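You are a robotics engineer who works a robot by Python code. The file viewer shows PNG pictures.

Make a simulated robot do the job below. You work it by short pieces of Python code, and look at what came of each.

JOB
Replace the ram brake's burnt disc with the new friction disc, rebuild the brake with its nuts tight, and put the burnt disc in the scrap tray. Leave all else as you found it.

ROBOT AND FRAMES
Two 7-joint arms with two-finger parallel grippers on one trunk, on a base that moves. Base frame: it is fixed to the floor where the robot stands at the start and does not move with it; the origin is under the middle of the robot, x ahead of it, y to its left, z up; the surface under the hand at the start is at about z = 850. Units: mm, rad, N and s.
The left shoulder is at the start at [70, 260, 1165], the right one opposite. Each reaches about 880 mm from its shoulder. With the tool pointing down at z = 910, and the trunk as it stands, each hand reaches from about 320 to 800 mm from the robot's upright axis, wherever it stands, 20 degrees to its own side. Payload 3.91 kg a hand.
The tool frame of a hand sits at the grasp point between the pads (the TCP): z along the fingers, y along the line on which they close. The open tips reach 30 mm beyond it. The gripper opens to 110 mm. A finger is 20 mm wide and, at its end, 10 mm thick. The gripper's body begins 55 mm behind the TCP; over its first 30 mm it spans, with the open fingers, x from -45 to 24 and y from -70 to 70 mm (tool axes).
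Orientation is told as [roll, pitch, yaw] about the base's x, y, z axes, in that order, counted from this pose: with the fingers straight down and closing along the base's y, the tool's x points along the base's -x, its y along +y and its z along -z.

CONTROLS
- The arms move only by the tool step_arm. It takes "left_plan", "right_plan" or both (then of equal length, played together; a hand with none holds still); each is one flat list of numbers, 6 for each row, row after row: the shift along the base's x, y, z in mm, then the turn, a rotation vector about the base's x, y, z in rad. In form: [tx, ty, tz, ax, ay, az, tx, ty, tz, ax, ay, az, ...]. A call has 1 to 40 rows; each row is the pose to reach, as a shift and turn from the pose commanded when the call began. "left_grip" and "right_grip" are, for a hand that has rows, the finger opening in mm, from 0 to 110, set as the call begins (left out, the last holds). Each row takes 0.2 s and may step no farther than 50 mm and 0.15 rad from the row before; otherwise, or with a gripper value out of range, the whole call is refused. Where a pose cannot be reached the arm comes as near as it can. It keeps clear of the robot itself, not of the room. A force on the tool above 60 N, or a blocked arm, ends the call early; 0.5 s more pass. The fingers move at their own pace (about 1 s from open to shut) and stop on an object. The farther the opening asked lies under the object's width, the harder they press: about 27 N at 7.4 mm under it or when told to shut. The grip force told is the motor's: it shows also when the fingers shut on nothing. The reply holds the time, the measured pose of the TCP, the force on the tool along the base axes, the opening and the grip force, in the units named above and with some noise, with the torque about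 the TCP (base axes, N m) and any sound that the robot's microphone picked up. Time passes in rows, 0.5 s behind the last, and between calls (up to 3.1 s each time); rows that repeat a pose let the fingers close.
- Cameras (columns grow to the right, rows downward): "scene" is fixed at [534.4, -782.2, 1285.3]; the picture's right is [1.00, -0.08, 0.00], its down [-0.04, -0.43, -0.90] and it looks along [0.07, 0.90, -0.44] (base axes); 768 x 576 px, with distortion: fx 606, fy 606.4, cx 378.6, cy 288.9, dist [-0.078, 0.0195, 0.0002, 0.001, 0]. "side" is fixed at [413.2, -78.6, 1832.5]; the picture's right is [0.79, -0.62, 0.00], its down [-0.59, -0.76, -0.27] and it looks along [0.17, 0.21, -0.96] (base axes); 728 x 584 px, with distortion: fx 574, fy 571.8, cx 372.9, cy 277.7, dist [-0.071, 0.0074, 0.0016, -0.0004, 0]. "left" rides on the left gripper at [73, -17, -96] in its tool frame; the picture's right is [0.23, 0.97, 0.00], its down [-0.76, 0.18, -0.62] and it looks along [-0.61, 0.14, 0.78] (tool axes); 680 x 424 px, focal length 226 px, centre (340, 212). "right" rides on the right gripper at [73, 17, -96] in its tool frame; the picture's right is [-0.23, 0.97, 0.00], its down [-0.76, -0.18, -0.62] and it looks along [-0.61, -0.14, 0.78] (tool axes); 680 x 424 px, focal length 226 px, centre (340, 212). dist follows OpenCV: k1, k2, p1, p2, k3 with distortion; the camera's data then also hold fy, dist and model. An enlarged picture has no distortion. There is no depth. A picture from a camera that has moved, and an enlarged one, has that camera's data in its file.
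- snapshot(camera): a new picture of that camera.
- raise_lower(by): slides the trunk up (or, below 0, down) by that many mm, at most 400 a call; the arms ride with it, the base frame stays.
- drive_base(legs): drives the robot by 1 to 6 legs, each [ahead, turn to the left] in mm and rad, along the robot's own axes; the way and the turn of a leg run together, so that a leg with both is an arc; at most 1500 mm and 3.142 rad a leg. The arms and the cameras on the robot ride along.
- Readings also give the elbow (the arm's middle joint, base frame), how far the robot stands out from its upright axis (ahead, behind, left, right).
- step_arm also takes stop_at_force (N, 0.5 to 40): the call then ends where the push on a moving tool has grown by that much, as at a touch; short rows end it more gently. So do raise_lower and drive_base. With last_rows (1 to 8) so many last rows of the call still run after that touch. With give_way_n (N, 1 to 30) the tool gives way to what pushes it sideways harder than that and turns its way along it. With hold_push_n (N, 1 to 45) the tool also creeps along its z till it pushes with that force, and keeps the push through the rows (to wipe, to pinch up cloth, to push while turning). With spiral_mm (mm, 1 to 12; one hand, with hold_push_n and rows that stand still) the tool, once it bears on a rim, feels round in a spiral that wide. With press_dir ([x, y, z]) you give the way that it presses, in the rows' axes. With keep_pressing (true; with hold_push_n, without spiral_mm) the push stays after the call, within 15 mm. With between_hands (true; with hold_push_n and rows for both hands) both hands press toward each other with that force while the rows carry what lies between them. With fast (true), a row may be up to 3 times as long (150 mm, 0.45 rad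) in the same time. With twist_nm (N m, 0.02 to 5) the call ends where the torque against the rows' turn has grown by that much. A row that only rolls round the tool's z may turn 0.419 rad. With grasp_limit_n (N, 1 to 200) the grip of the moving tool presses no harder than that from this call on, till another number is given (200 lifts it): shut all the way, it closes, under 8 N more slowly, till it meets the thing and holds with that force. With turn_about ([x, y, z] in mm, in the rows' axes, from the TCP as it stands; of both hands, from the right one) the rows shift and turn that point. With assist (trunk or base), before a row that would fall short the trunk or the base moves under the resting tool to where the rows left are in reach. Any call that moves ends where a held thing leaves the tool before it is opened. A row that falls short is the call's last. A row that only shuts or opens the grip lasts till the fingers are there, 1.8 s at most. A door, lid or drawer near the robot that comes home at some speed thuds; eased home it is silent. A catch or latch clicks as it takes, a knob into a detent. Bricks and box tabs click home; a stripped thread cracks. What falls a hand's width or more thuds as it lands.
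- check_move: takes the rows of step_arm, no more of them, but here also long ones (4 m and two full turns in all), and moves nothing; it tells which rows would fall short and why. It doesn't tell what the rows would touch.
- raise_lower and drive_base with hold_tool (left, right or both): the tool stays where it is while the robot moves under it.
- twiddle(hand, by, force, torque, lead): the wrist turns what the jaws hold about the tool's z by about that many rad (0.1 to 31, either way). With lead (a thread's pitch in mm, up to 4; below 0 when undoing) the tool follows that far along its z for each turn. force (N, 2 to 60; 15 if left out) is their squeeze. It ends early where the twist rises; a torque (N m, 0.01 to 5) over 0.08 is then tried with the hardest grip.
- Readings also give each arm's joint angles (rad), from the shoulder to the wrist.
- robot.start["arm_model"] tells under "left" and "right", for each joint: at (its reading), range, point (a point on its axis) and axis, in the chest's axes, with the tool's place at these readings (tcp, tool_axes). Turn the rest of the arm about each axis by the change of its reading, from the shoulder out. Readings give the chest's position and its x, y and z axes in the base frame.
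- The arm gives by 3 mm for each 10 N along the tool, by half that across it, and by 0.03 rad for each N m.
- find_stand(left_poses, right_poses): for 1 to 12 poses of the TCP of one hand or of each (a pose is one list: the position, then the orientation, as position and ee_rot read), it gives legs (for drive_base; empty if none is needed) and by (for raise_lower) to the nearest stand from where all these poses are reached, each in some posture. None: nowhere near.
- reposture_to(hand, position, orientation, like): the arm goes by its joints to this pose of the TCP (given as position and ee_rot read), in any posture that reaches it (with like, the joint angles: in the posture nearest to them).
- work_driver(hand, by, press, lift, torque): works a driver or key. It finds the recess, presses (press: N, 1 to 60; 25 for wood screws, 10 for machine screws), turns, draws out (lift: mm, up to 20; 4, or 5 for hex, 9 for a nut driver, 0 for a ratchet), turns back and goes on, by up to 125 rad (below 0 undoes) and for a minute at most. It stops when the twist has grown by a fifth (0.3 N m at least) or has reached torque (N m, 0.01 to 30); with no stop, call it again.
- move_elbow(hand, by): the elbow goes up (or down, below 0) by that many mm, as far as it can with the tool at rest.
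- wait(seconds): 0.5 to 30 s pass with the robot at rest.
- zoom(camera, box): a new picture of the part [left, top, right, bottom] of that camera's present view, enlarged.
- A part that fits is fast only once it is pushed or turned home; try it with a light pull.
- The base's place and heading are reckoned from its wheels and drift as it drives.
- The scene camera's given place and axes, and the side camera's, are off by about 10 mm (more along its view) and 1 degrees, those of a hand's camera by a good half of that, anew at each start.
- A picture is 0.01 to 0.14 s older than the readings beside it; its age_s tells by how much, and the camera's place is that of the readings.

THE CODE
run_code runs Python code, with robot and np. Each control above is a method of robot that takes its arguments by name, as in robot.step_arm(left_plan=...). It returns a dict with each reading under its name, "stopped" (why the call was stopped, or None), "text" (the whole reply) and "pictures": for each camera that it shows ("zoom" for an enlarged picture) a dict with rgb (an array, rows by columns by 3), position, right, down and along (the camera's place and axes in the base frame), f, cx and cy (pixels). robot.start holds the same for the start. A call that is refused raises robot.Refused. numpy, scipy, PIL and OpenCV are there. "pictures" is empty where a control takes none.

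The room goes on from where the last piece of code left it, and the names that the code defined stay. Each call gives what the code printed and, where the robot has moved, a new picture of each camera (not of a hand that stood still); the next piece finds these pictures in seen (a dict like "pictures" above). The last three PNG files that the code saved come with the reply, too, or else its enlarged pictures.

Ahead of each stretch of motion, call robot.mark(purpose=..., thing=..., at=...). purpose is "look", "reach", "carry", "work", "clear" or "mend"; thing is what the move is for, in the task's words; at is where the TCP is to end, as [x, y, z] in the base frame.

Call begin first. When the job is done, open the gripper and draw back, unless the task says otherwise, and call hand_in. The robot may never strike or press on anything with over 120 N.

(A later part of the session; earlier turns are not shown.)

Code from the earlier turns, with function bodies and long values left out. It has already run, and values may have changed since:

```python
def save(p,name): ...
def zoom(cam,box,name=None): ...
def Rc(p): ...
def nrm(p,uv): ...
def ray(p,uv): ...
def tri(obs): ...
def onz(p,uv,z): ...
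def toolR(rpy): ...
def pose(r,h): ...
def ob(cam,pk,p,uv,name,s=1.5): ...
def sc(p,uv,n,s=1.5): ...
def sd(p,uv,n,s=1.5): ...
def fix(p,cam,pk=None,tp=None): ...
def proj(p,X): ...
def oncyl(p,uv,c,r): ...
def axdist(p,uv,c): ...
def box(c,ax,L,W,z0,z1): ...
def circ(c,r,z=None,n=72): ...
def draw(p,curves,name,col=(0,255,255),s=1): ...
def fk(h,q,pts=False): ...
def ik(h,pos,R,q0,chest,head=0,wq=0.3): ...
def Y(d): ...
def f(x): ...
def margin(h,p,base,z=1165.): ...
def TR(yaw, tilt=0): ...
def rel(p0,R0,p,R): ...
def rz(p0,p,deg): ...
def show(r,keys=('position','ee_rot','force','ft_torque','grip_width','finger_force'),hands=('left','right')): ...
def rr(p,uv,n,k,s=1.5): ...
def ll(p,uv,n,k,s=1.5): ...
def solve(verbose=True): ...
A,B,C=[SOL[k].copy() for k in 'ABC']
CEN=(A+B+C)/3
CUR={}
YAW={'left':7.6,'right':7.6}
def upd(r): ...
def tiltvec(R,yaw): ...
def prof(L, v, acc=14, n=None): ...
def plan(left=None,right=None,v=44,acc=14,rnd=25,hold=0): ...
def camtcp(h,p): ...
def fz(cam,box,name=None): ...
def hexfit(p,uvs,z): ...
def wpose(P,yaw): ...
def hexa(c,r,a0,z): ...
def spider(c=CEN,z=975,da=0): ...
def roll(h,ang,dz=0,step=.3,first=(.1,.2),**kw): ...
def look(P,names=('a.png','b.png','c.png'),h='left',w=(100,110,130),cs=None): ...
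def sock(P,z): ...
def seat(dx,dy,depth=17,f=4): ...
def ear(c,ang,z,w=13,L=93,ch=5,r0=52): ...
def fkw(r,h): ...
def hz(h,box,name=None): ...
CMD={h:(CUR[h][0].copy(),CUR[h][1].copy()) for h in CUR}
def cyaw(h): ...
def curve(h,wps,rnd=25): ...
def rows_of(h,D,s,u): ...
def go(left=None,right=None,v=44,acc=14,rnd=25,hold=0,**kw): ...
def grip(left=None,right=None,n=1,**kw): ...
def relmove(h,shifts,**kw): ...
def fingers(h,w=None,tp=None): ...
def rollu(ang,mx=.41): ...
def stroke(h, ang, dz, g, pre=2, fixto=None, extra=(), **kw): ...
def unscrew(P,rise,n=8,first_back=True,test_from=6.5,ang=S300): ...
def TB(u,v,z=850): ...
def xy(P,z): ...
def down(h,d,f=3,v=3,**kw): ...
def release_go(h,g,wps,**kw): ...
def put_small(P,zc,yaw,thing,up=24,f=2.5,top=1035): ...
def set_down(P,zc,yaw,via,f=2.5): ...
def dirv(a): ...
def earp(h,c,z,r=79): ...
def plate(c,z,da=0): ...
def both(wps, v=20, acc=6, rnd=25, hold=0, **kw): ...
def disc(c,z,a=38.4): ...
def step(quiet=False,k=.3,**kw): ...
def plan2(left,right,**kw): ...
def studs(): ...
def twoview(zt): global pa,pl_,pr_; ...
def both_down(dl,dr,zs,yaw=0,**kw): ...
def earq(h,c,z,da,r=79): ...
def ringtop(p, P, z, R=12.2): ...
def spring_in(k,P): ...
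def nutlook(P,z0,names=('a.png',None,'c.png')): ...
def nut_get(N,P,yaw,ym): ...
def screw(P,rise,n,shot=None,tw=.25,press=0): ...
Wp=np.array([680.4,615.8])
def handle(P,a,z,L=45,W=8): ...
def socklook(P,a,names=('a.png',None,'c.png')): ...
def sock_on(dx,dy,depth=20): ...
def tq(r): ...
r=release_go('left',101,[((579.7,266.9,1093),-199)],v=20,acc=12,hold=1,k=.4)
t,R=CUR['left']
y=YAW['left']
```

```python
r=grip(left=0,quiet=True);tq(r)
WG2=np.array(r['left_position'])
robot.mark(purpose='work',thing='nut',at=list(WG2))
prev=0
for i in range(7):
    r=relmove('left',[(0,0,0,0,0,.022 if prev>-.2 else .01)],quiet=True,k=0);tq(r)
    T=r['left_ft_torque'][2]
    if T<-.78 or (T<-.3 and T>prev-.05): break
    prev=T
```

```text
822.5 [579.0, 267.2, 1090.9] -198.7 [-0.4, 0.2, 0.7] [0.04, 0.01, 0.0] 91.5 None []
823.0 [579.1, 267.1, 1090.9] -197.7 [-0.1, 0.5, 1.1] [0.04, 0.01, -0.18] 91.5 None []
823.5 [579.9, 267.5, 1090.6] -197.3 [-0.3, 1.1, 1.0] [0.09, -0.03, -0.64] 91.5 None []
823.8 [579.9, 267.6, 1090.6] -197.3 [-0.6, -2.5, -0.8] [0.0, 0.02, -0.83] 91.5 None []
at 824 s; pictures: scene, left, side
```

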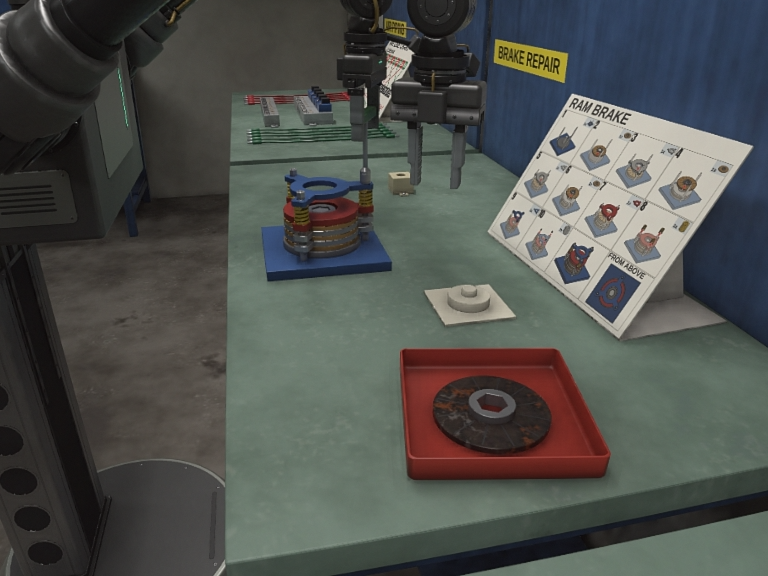

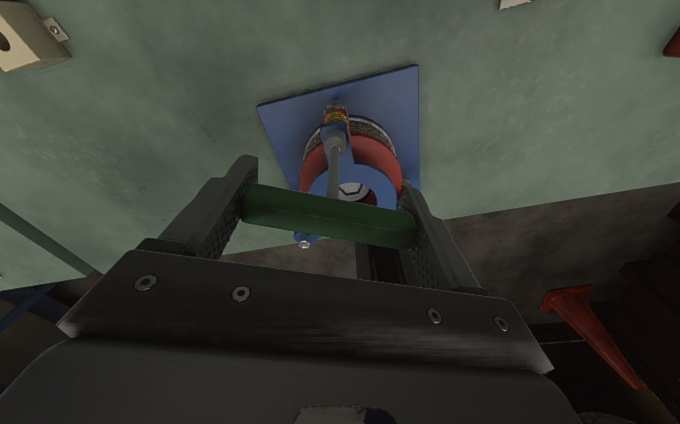

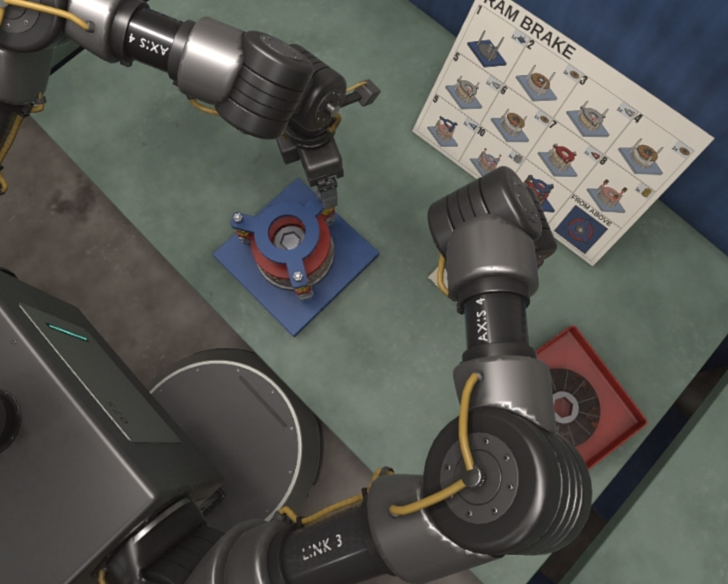

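```python
robot.mark(purpose='carry',thing='T-wrench',at=list(xy(A,1092)))
t=CMD['left'][0]
wps=[(xy(t,t[2]+.5),-202),(xy(t,1125),-202.5),(xy(A,1125),-208),(xy(A+[-.8,.3,0],1108.5),-208)]
c=robot.check_move(**plan(left=wps,rnd=[1,12,12],v=32,acc=8));print(c['text'])
assert 'every row is in reach' in c['text']
r=go(left=wps,rnd=[1,12,12],v=32,acc=8,hold=2,k=.4)
def socklook(P,a,names=('a.png',None,'c.png')):
    zs=CUR['left'][0][2]-WG2[2]+975.8;print('socket tip',zs)
    return look(xy(P,992),cs=[hexa(P,7.5,a,987.6)]+list(sock(P,zs)),w=(50,100,80),names=names)
ps=socklook(A,32)
pb=look(xy(B,982),cs=[hexa(B,7.5,40,987.6),hexa(B,7.5,40,975.6)],w=(24,24,80),names=('b.png',None,None))
```

```text
every row is in reach
t 826.5 stopped: None
  left [471.7, 183.0, 1108.6] [0.003, -0.005, 2.654] [-0.7, -0.1, -0.8] [0.02, 0.01, 0.0] 91.5 26.4 j7 -0.281
  > left joints allow a turn about the tool's z of: [2.967, -3.316]
   cmd left [ 470.74  182.01 1108.54] -208.0 [-0.12  2.33  0.  ]
socket tip 993.4999999999998
at 827 s; pictures: scene, left, side, a.png, c.png, b.png
```

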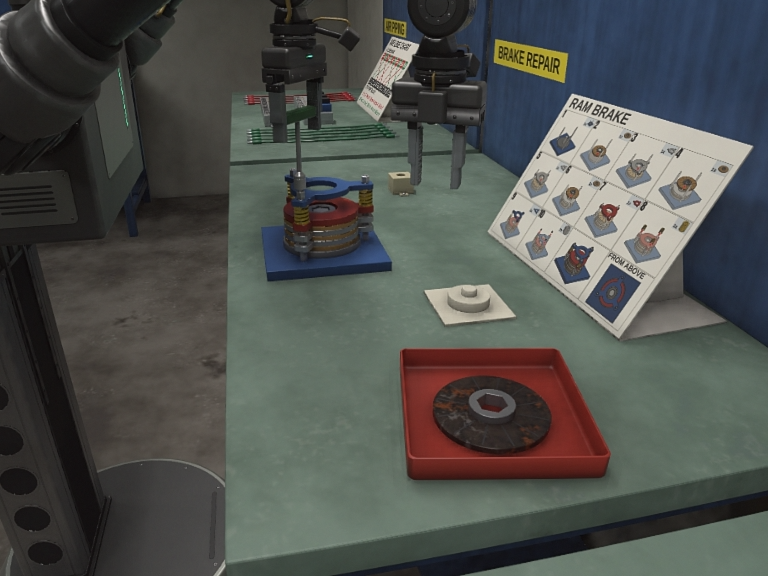

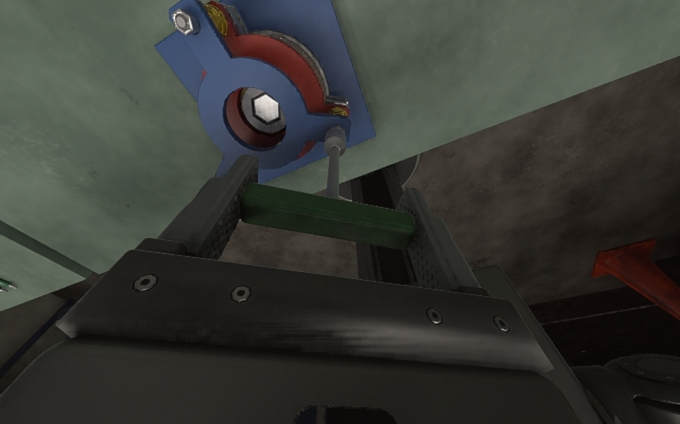

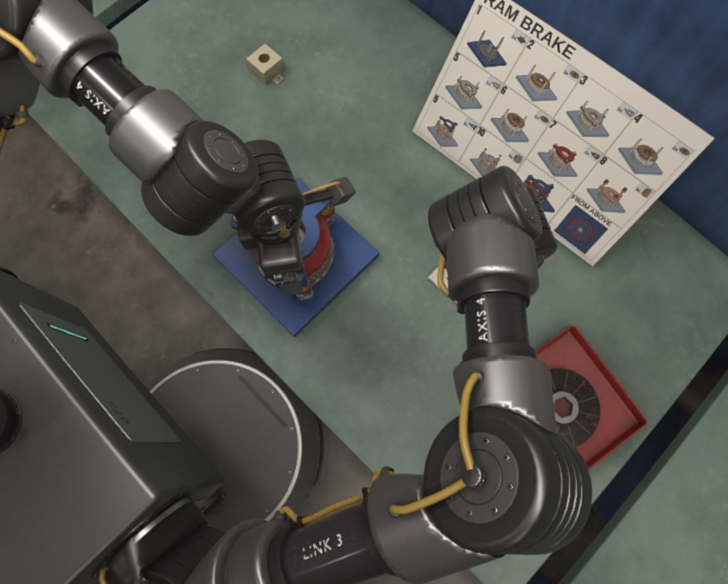

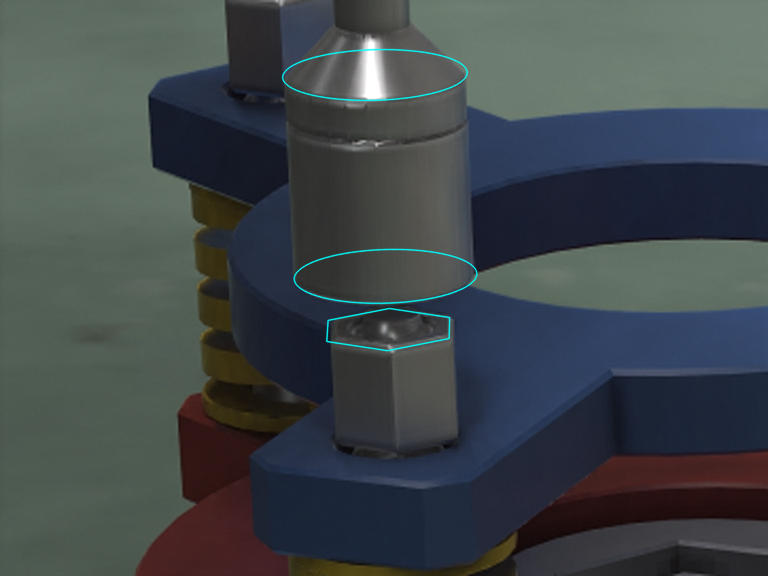

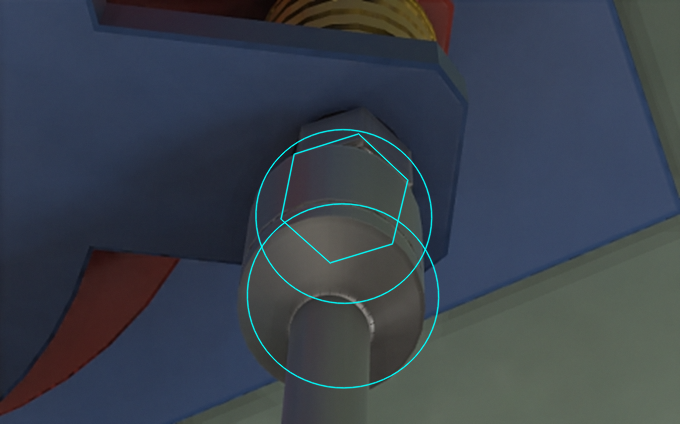

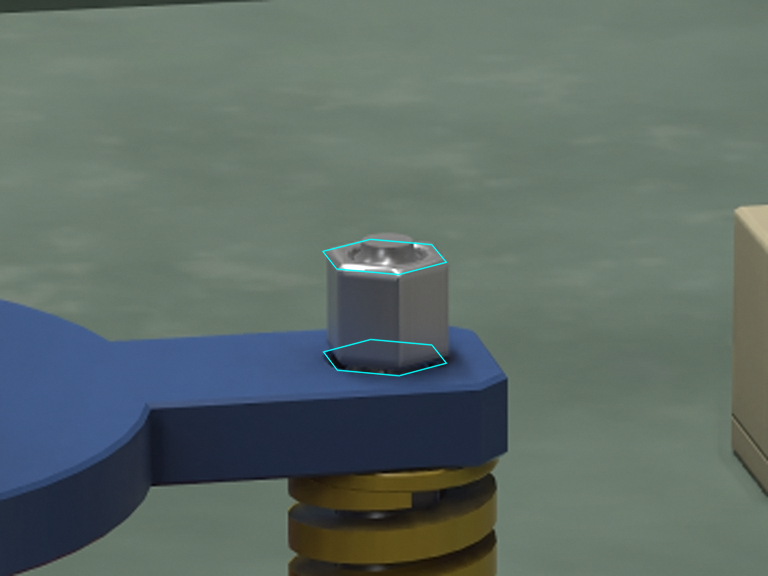

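```python
def sock_on(dx,dy,da=0,depth=20):
    rows=[(dx,dy,-1,0,0,da),(dx,dy,-3,0,0,da)]+[(dx,dy,-z,0,0,da) for z in np.arange(5,depth+.1,2.5)]
    return relmove('left',rows,stop_at_force=5)
r=sock_on(.9,-1.5,-.012)
ps=socklook(A,32)
```

```text
t 828.0 stopped: stopped in row 5 (left hand): the force on the tool changed by as much as was asked; the commanded pose now lies on the row's line, as far along as the tool got
  left [471.9, 180.5, 1103.5] [0.005, -0.005, 2.645] [-0.4, -0.2, -0.7] [0.0, 0.03, -0.01] 91.5 27.1 j7 -0.288
  > left joints allow a turn about the tool's z of: [2.967, -3.316]
  > stopped in row 5 (left hand): the force on the tool changed by as much as was asked; the commanded pose now lies on the row's line, as far along as the tool got
   cmd left [ 471.72  180.5  1103.53] -208.6 [-0.67  3.67  0.  ]
socket tip 988.3999999999999
at 828 s; pictures: scene, left, side, a.png, c.png
```

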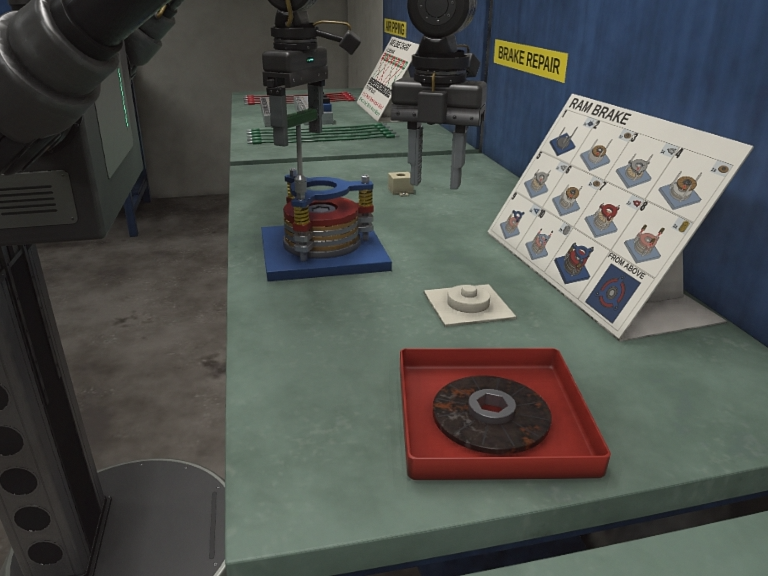

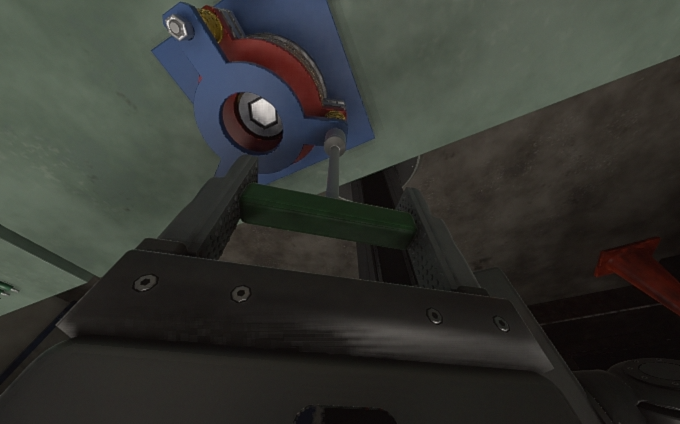

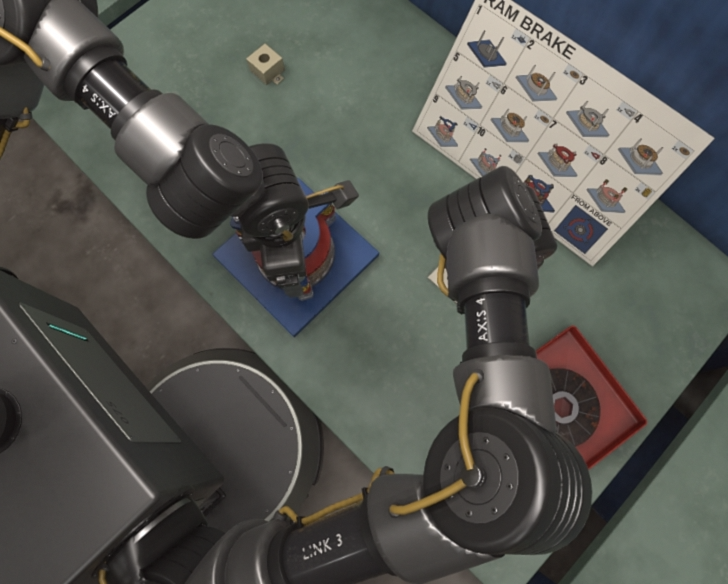

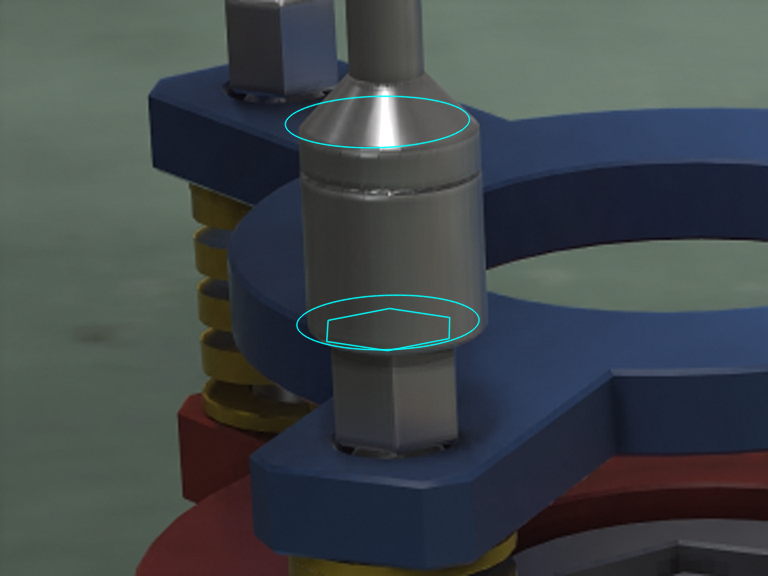

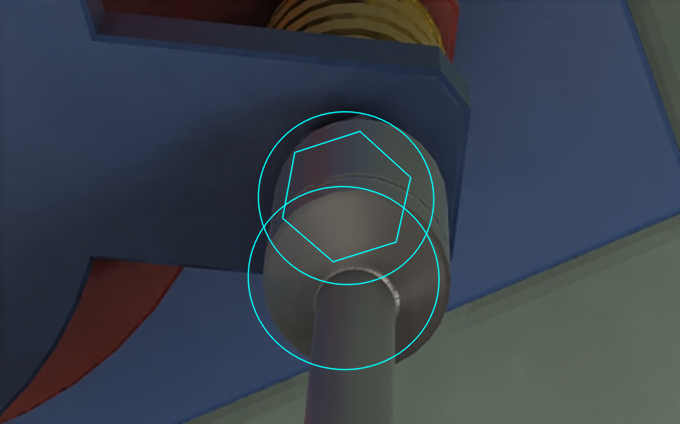

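```python
robot.mark(purpose='work',thing='nut',at=list(xy(A,1091)))
rows=[(-.2,.35,0),(-.4,.7,0),(-.6,1.0,0)]+[(-.6,1.0,0)]*9
r=relmove('left',rows,hold_push_n=4)
ps=socklook(A,32)
```

```text
t 830.9 stopped: None
  left [471.5, 182.4, 1090.3] [0.002, 0.0, 2.645] [0.5, -0.1, 2.9] [-0.01, -0.06, 0.0] 91.5 26.7 j7 -0.269
  > left joints allow a turn about the tool's z of: [2.967, -3.316]
   cmd left [ 471.2   181.77 1090.3 ] -208.6 [-1.    2.85  0.  ]
socket tip 975.1999999999998
at 831 s; pictures: scene, left, side, a.png, c.png
```

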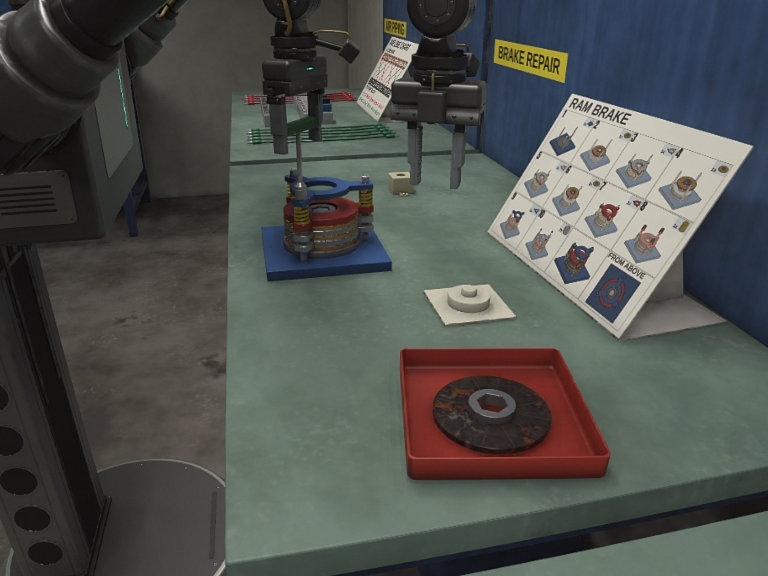

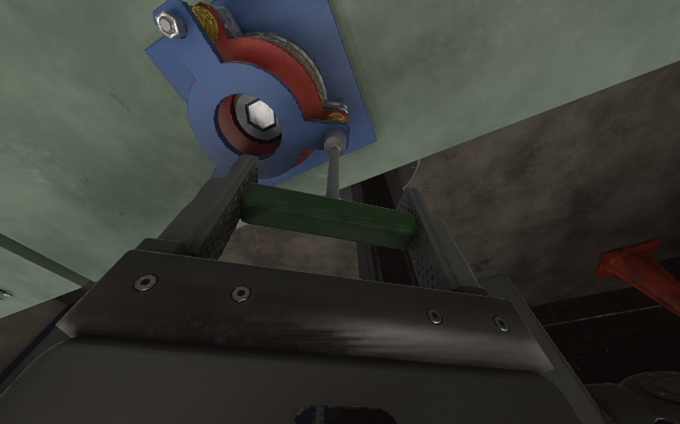

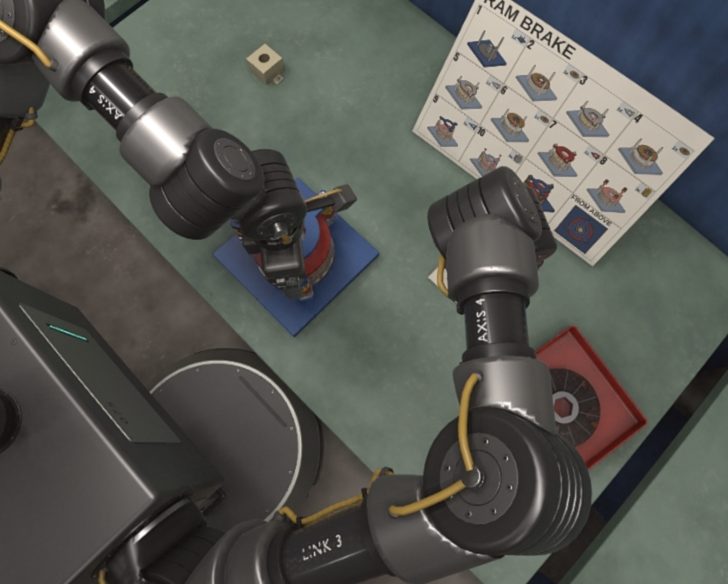

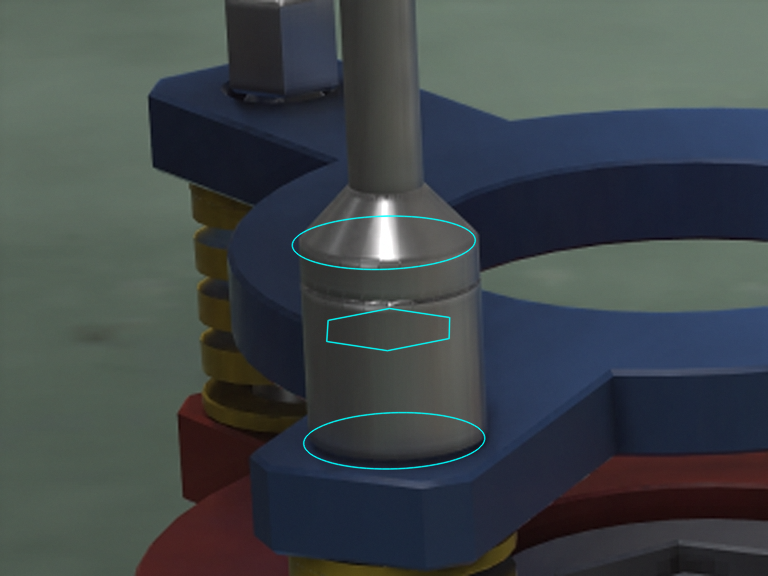

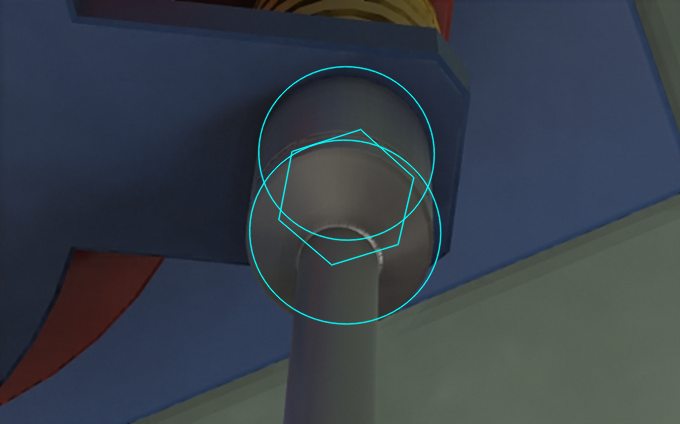

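```python
def tighten(ang):
    n=int(np.ceil((ang-.1)/.1))
    a=list(np.linspace(0,ang-.1,n+1)[1:])+[ang-.05,ang-.02,ang]
    r=relmove('left',[(0,0,0,0,0,-x) for x in a],quiet=True,k=0,twist_nm=1.2);tq(r)
    for i in range(6):
        T=r['left_ft_torque'][2]
        if r['stopped'] or T>1.02: break
        r=relmove('left',[(0,0,0,0,0,-(.012+.03*(1.05-T)))],quiet=True,k=0);tq(r)
    if r['stopped']: CMD['left']=(CUR['left'][0].copy(),CUR['left'][1].copy())
    return r
r=tighten(.535)
```

```text
834.0 [471.1, 181.9, 1091.0] -236.1 [-1.2, -2.8, -0.3] [-0.08, -0.02, 0.24] 91.5 stopped in row 8 (left hand): the torque grew by the amount asked; the commanded pose is now the measured one []
at 834 s; pictures: scene, left, side
```

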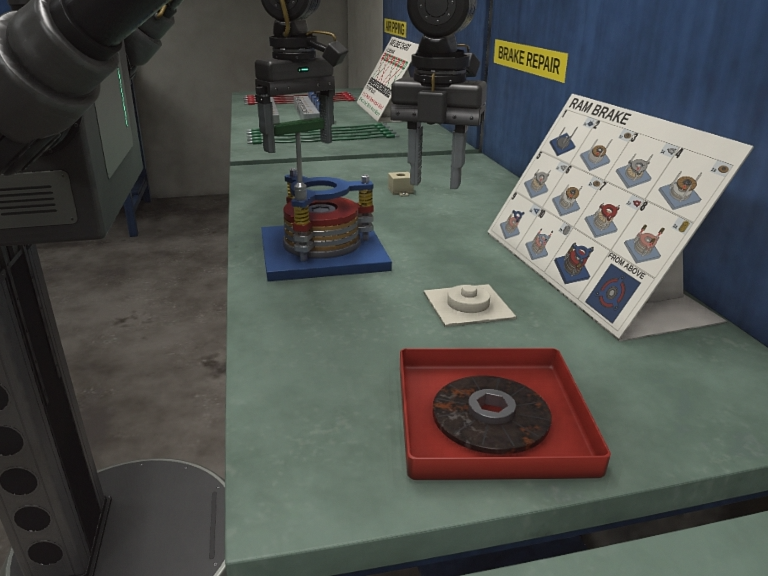

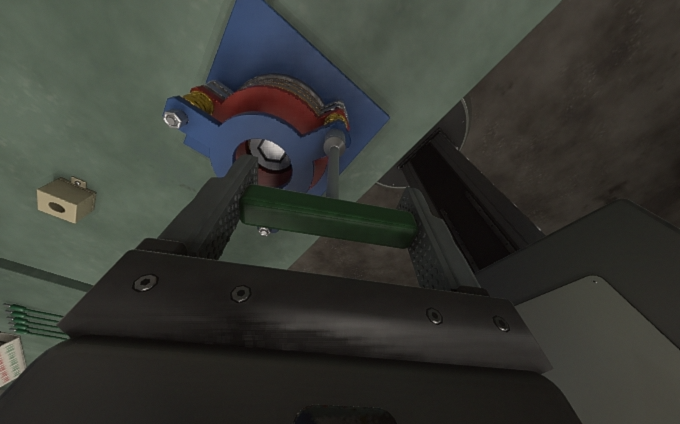

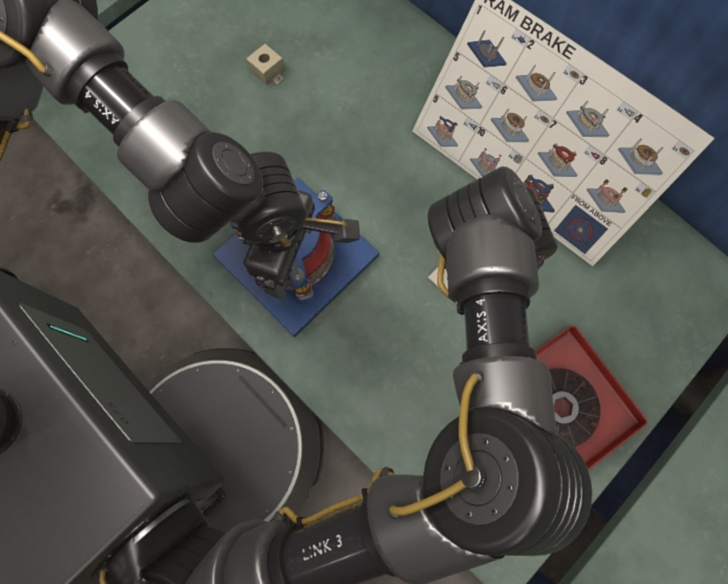

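```python
robot.mark(purpose='carry',thing='T-wrench',at=list(xy(C,1091)))
t=CMD['left'][0]
wps=[(xy(t,t[2]+.5),-232),(xy(t,1123),-231.5),(xy(C,1123),-207.6),(xy(C+[.1,.8,0],1107.5),-207.6)]
c=robot.check_move(**plan(left=wps,rnd=[1,10,12],v=32,acc=8));print(c['text'])
assert 'every row is in reach' in c['text']
r=go(left=wps,rnd=[1,10,12],v=32,acc=8,hold=2,k=.4)
ps=socklook(C,33)
pb=look(xy(A,982),cs=[hexa(A,7.5,8.4,987.6),hexa(A,7.5,8.4,975.6)],w=(24,24,80),names=('b.png',None,None))
```

```text
every row is in reach
t 836.5 stopped: None
  left [449.2, 318.7, 1108.1] [-0.003, -0.001, 2.654] [0.5, -0.3, -0.9] [-0.02, 0.01, -0.02] 91.5 27.3 j7 -0.358
  > left joints allow a turn about the tool's z of: [2.618, -3.316]
   cmd left [ 450.33  318.87 1107.74] -207.7 [ 1.25 -0.21 -0.  ]
socket tip 992.9999999999998
at 837 s; pictures: scene, left, side, a.png, c.png, b.png
```

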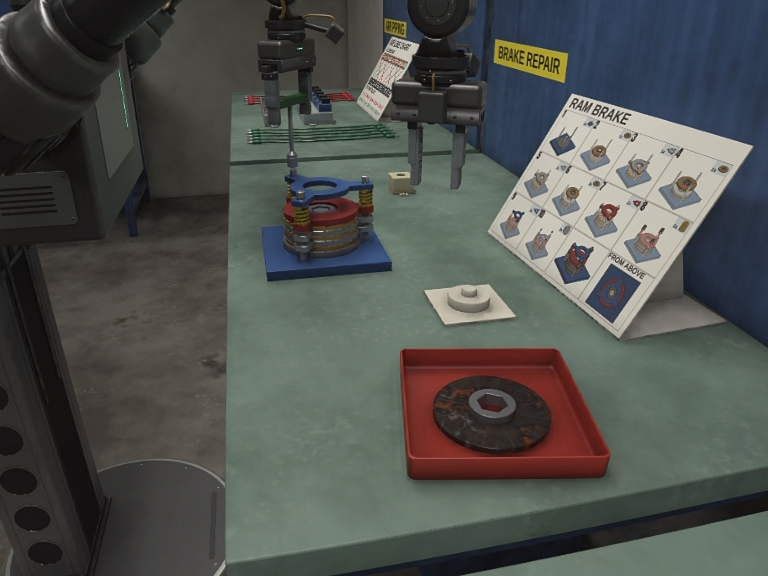

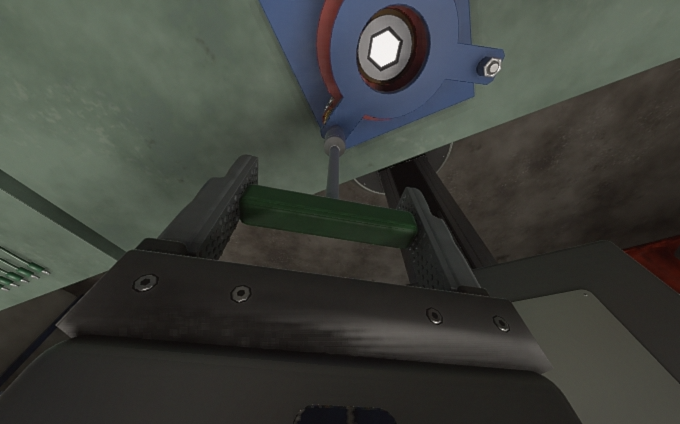

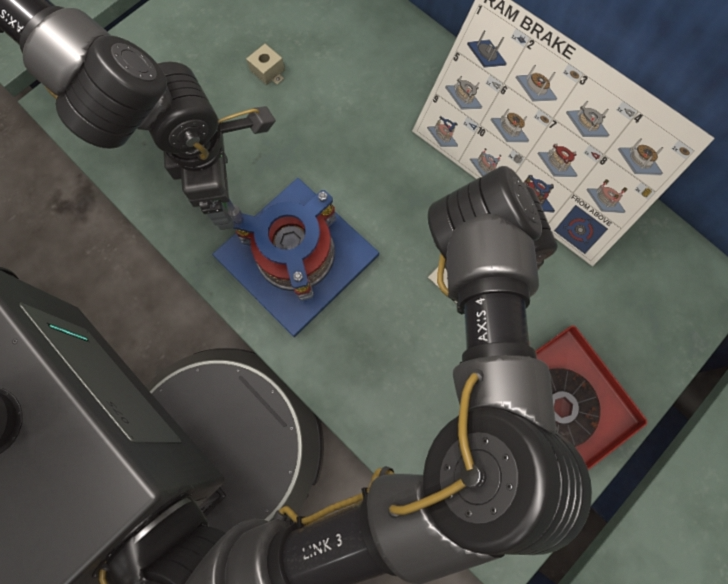

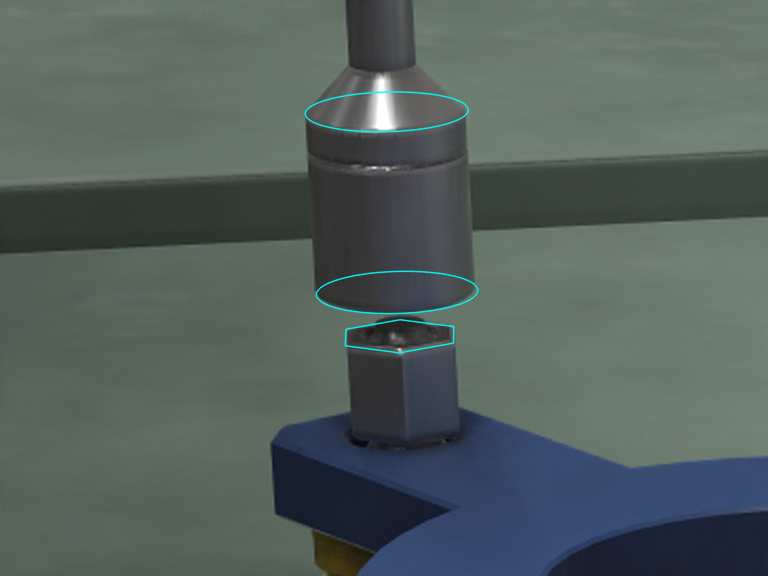

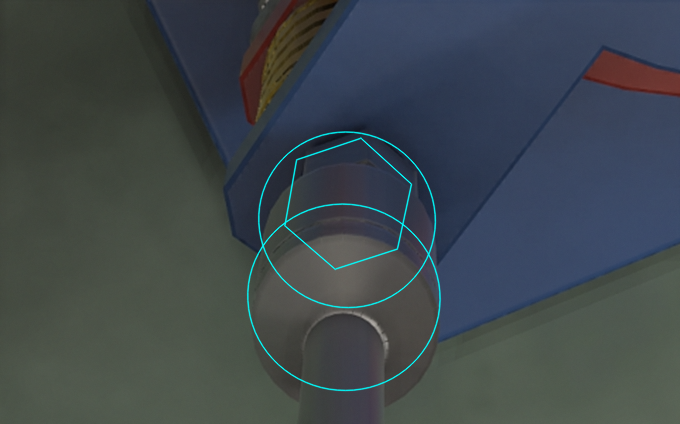

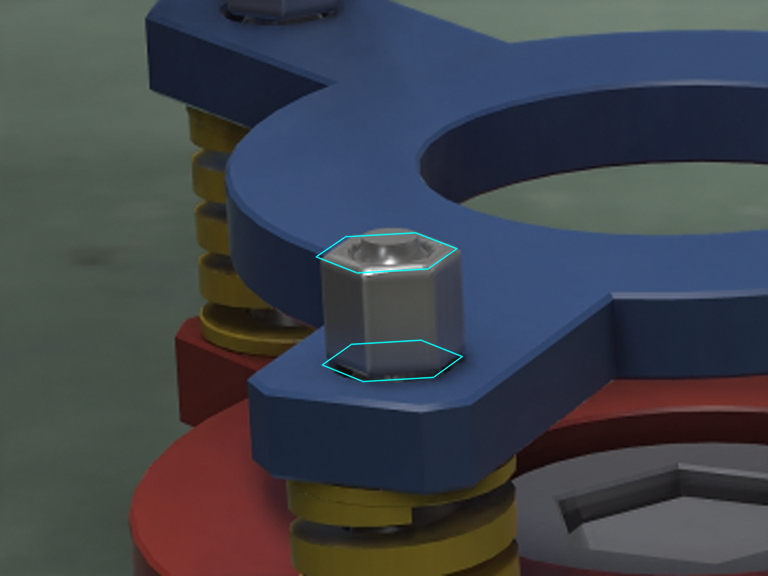

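```python
robot.mark(purpose='work',thing='nut',at=list(xy(C,1091)))
rows=[(.2,-.4,0)]*13
r=relmove('left',rows,hold_push_n=4)
ps=socklook(C,33)
```

```text
t 839.6 stopped: None
  left [451.1, 319.2, 1090.5] [-0.003, -0.001, 2.654] [0.3, -0.2, -2.1] [-0.01, 0.0, 0.01] 91.5 27.2 j7 -0.34
  > left joints allow a turn about the tool's z of: [2.618, -3.316]
   cmd left [ 450.7   318.71 1090.5 ] -207.8 [ 1.81 -0.3  -0.  ]
socket tip 975.3999999999999
at 840 s; pictures: scene, left, side, a.png, c.png
```

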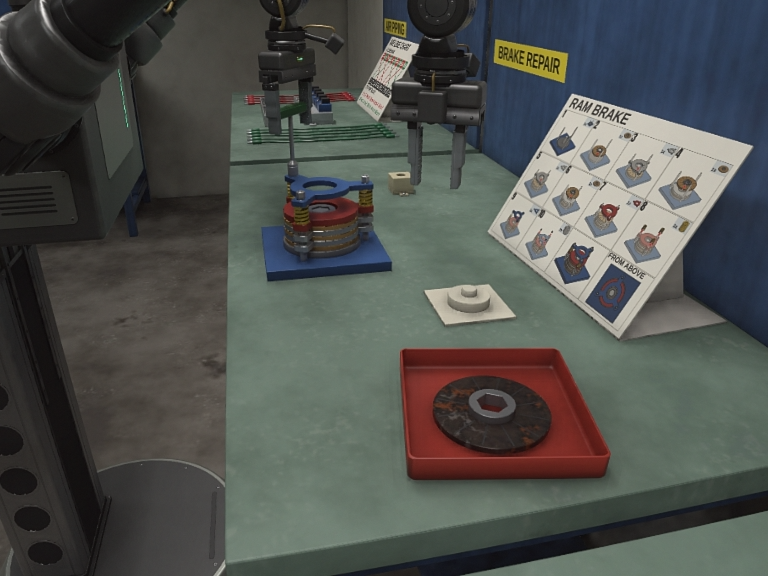

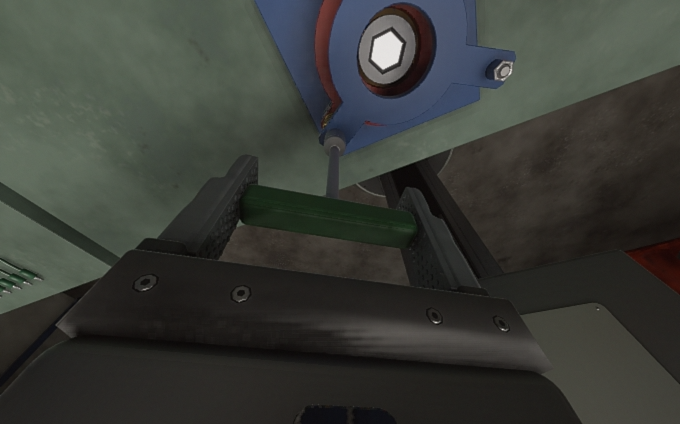

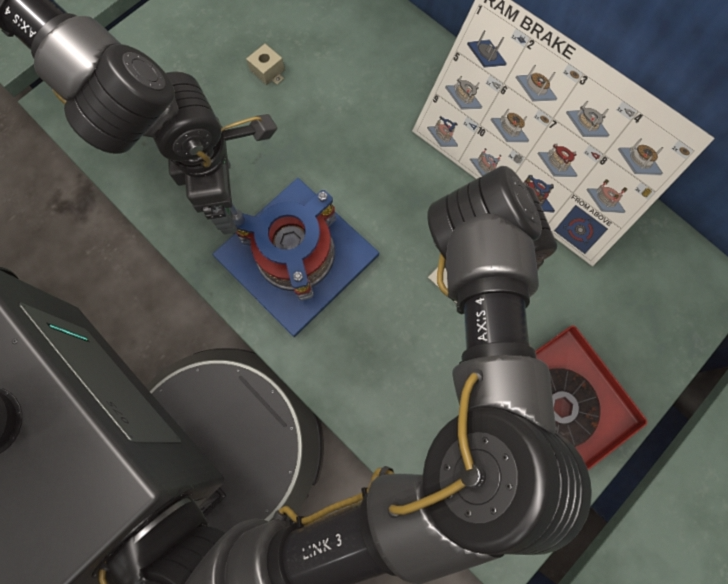

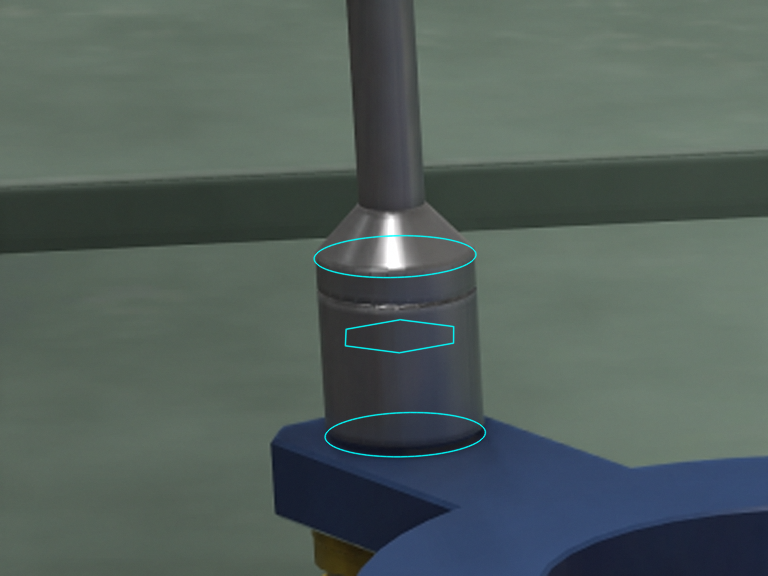

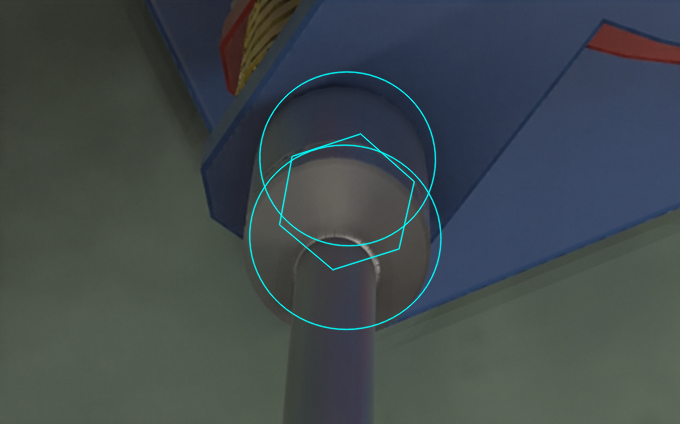

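```python
r=tighten(.365)
```

```text
841.7 [451.1, 318.7, 1090.2] -227.2 [-1.8, -3.4, -3.8] [0.0, -0.01, 0.83] 91.5 None []
842.2 [451.1, 318.7, 1090.2] -227.8 [-2.6, -2.6, -3.9] [0.06, 0.01, 1.09] 91.5 None []
at 842 s; pictures: scene, left, side
```

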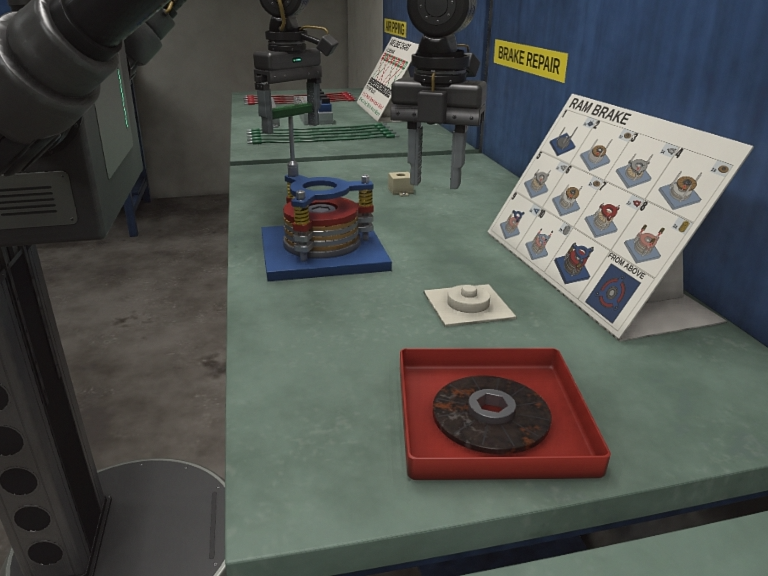

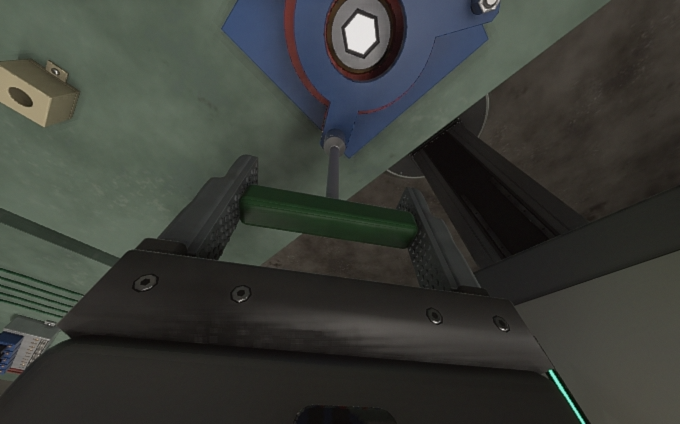

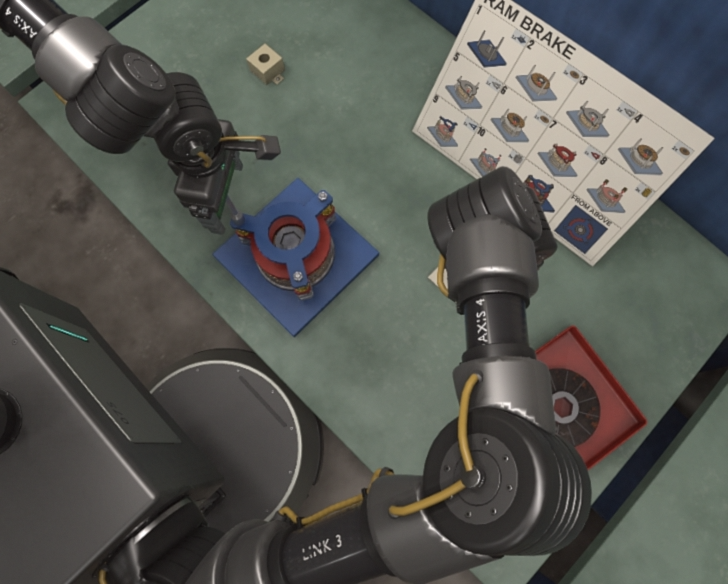

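```python
r=relmove('left',[(0,0,0,0,0,-.008)],quiet=True,k=0);tq(r)
Hc2=np.array([680.4,616.2])
robot.mark(purpose='carry',thing='T-wrench',at=list(xy(Hc2,971.4)))
t=CMD['left'][0]
wps=[(xy(t,t[2]+.5),-223.3),(xy(t,1122),-223),((520,410,1115),-207),(xy(Hc2+[0,1,0][:2],1050),-171.6),(xy(Hc2+[0,1],1011),-171.6)]
c=robot.check_move(**plan(left=wps,rnd=[1,10,50,25],v=38,acc=9));print(c['text'])
assert 'every row is in reach' in c['text']
r=go(left=wps,rnd=[1,10,50,25],v=38,acc=9,hold=2,k=.4)
zs=CUR['left'][0][2]-WG2[2]+975.8;print(zs)
ps=look(xy(Hc2,895),cs=list(sock(Hc2,zs))+[circ(Hc2,11,888.8)],w=(60,80,90),names=('a.png','b.png','c.png'))
```

```text
842.5 [451.2, 317.3, 1090.4] -228.0 [-2.5, -3.2, -3.4] [0.0, -0.04, 1.33] 91.5 None []
every row is in reach
t 846.3 stopped: None
  left [681.6, 615.8, 1010.1] [0.004, -0.002, -2.996] [-0.1, 0.2, -0.4] [0.01, -0.03, 0.01] 91.7 26.8 j7 -1.052
  > left joints allow a turn about the tool's z of: [1.92, -4.189]
   cmd left [ 680.88  616.64 1010.64] -171.6 [-1.7   0.56  0.  ]
894.9999999999999
at 846 s; pictures: scene, left, side, a.png, b.png, c.png
```

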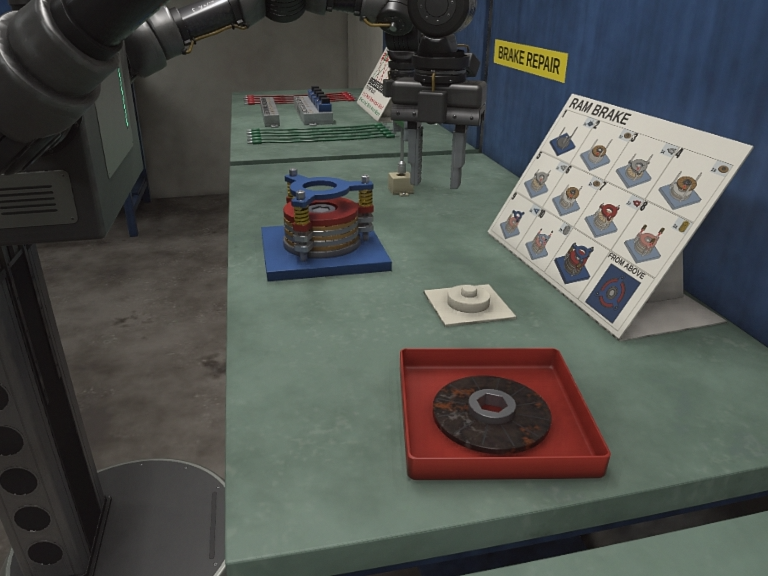

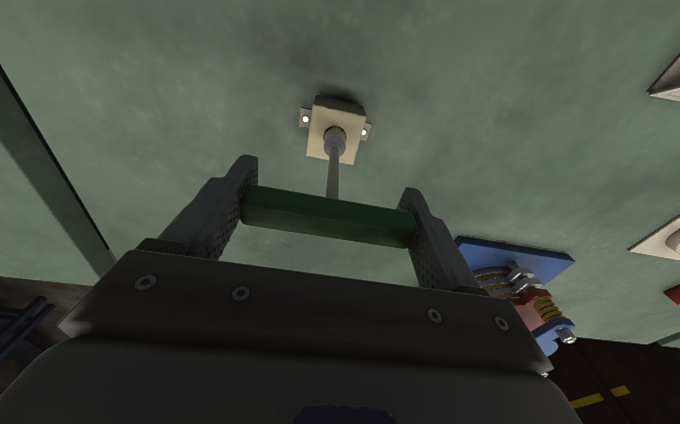

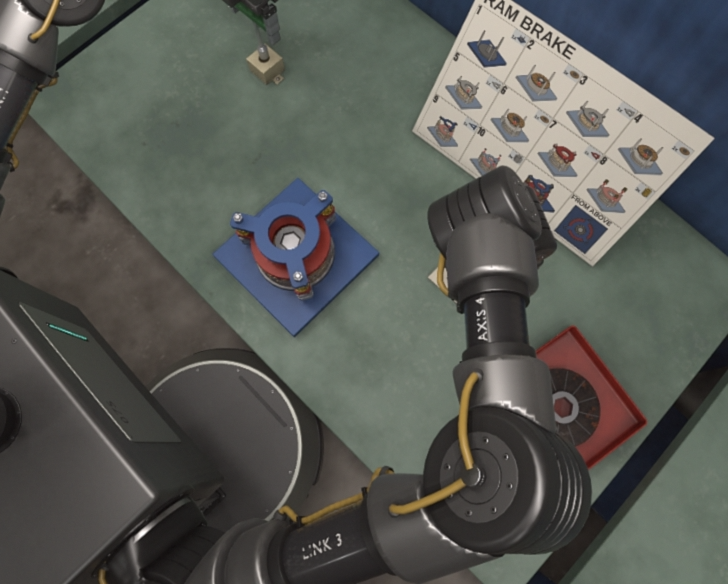

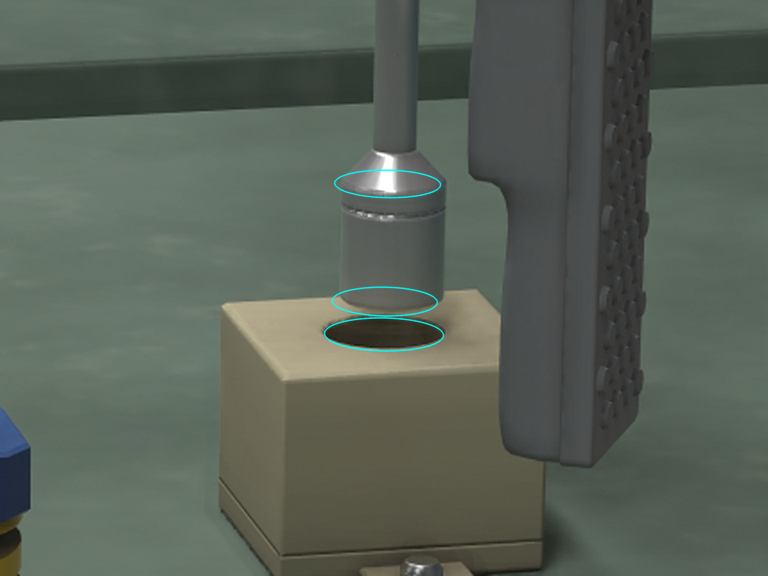

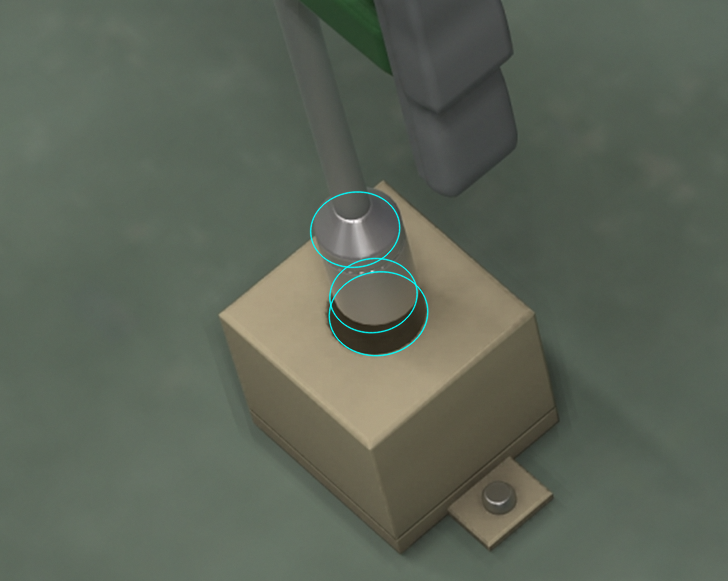

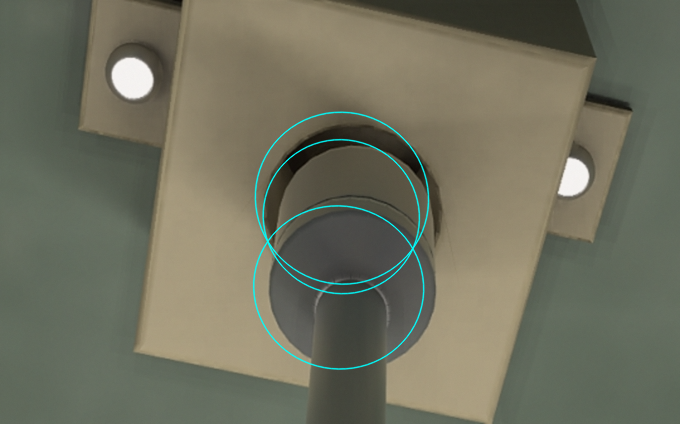

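```python
dx,dy=-1.0,0
rows=[(dx,dy,-2),(dx,dy,-5)]+[(dx,dy,-z) for z in (9,14,19,24,29,33,36,38.5,40.5,42.5)]
r=relmove('left',rows,stop_at_force=4)
ps=look(xy(Hc2,930),cs=[handle(Wp,98.4,979.3),handle(Wp,98.4,965.3),circ(Hc2,11,888.8)],w=(120,120,300),names=('a.png',None,'c.png'))
```

```text
t 849.0 stopped: None
  left [679.6, 615.9, 970.8] [0.004, -0.001, -2.996] [0.0, -0.4, 3.1] [0.02, 0.02, -0.04] 91.7 26.8 j7 -1.037
  > left joints allow a turn about the tool's z of: [2.094, -4.189]
   cmd left [679.8  616.42 968.14] -171.6 [-2.42  0.51  0.  ]
at 849 s; pictures: scene, left, side, a.png, c.png
```

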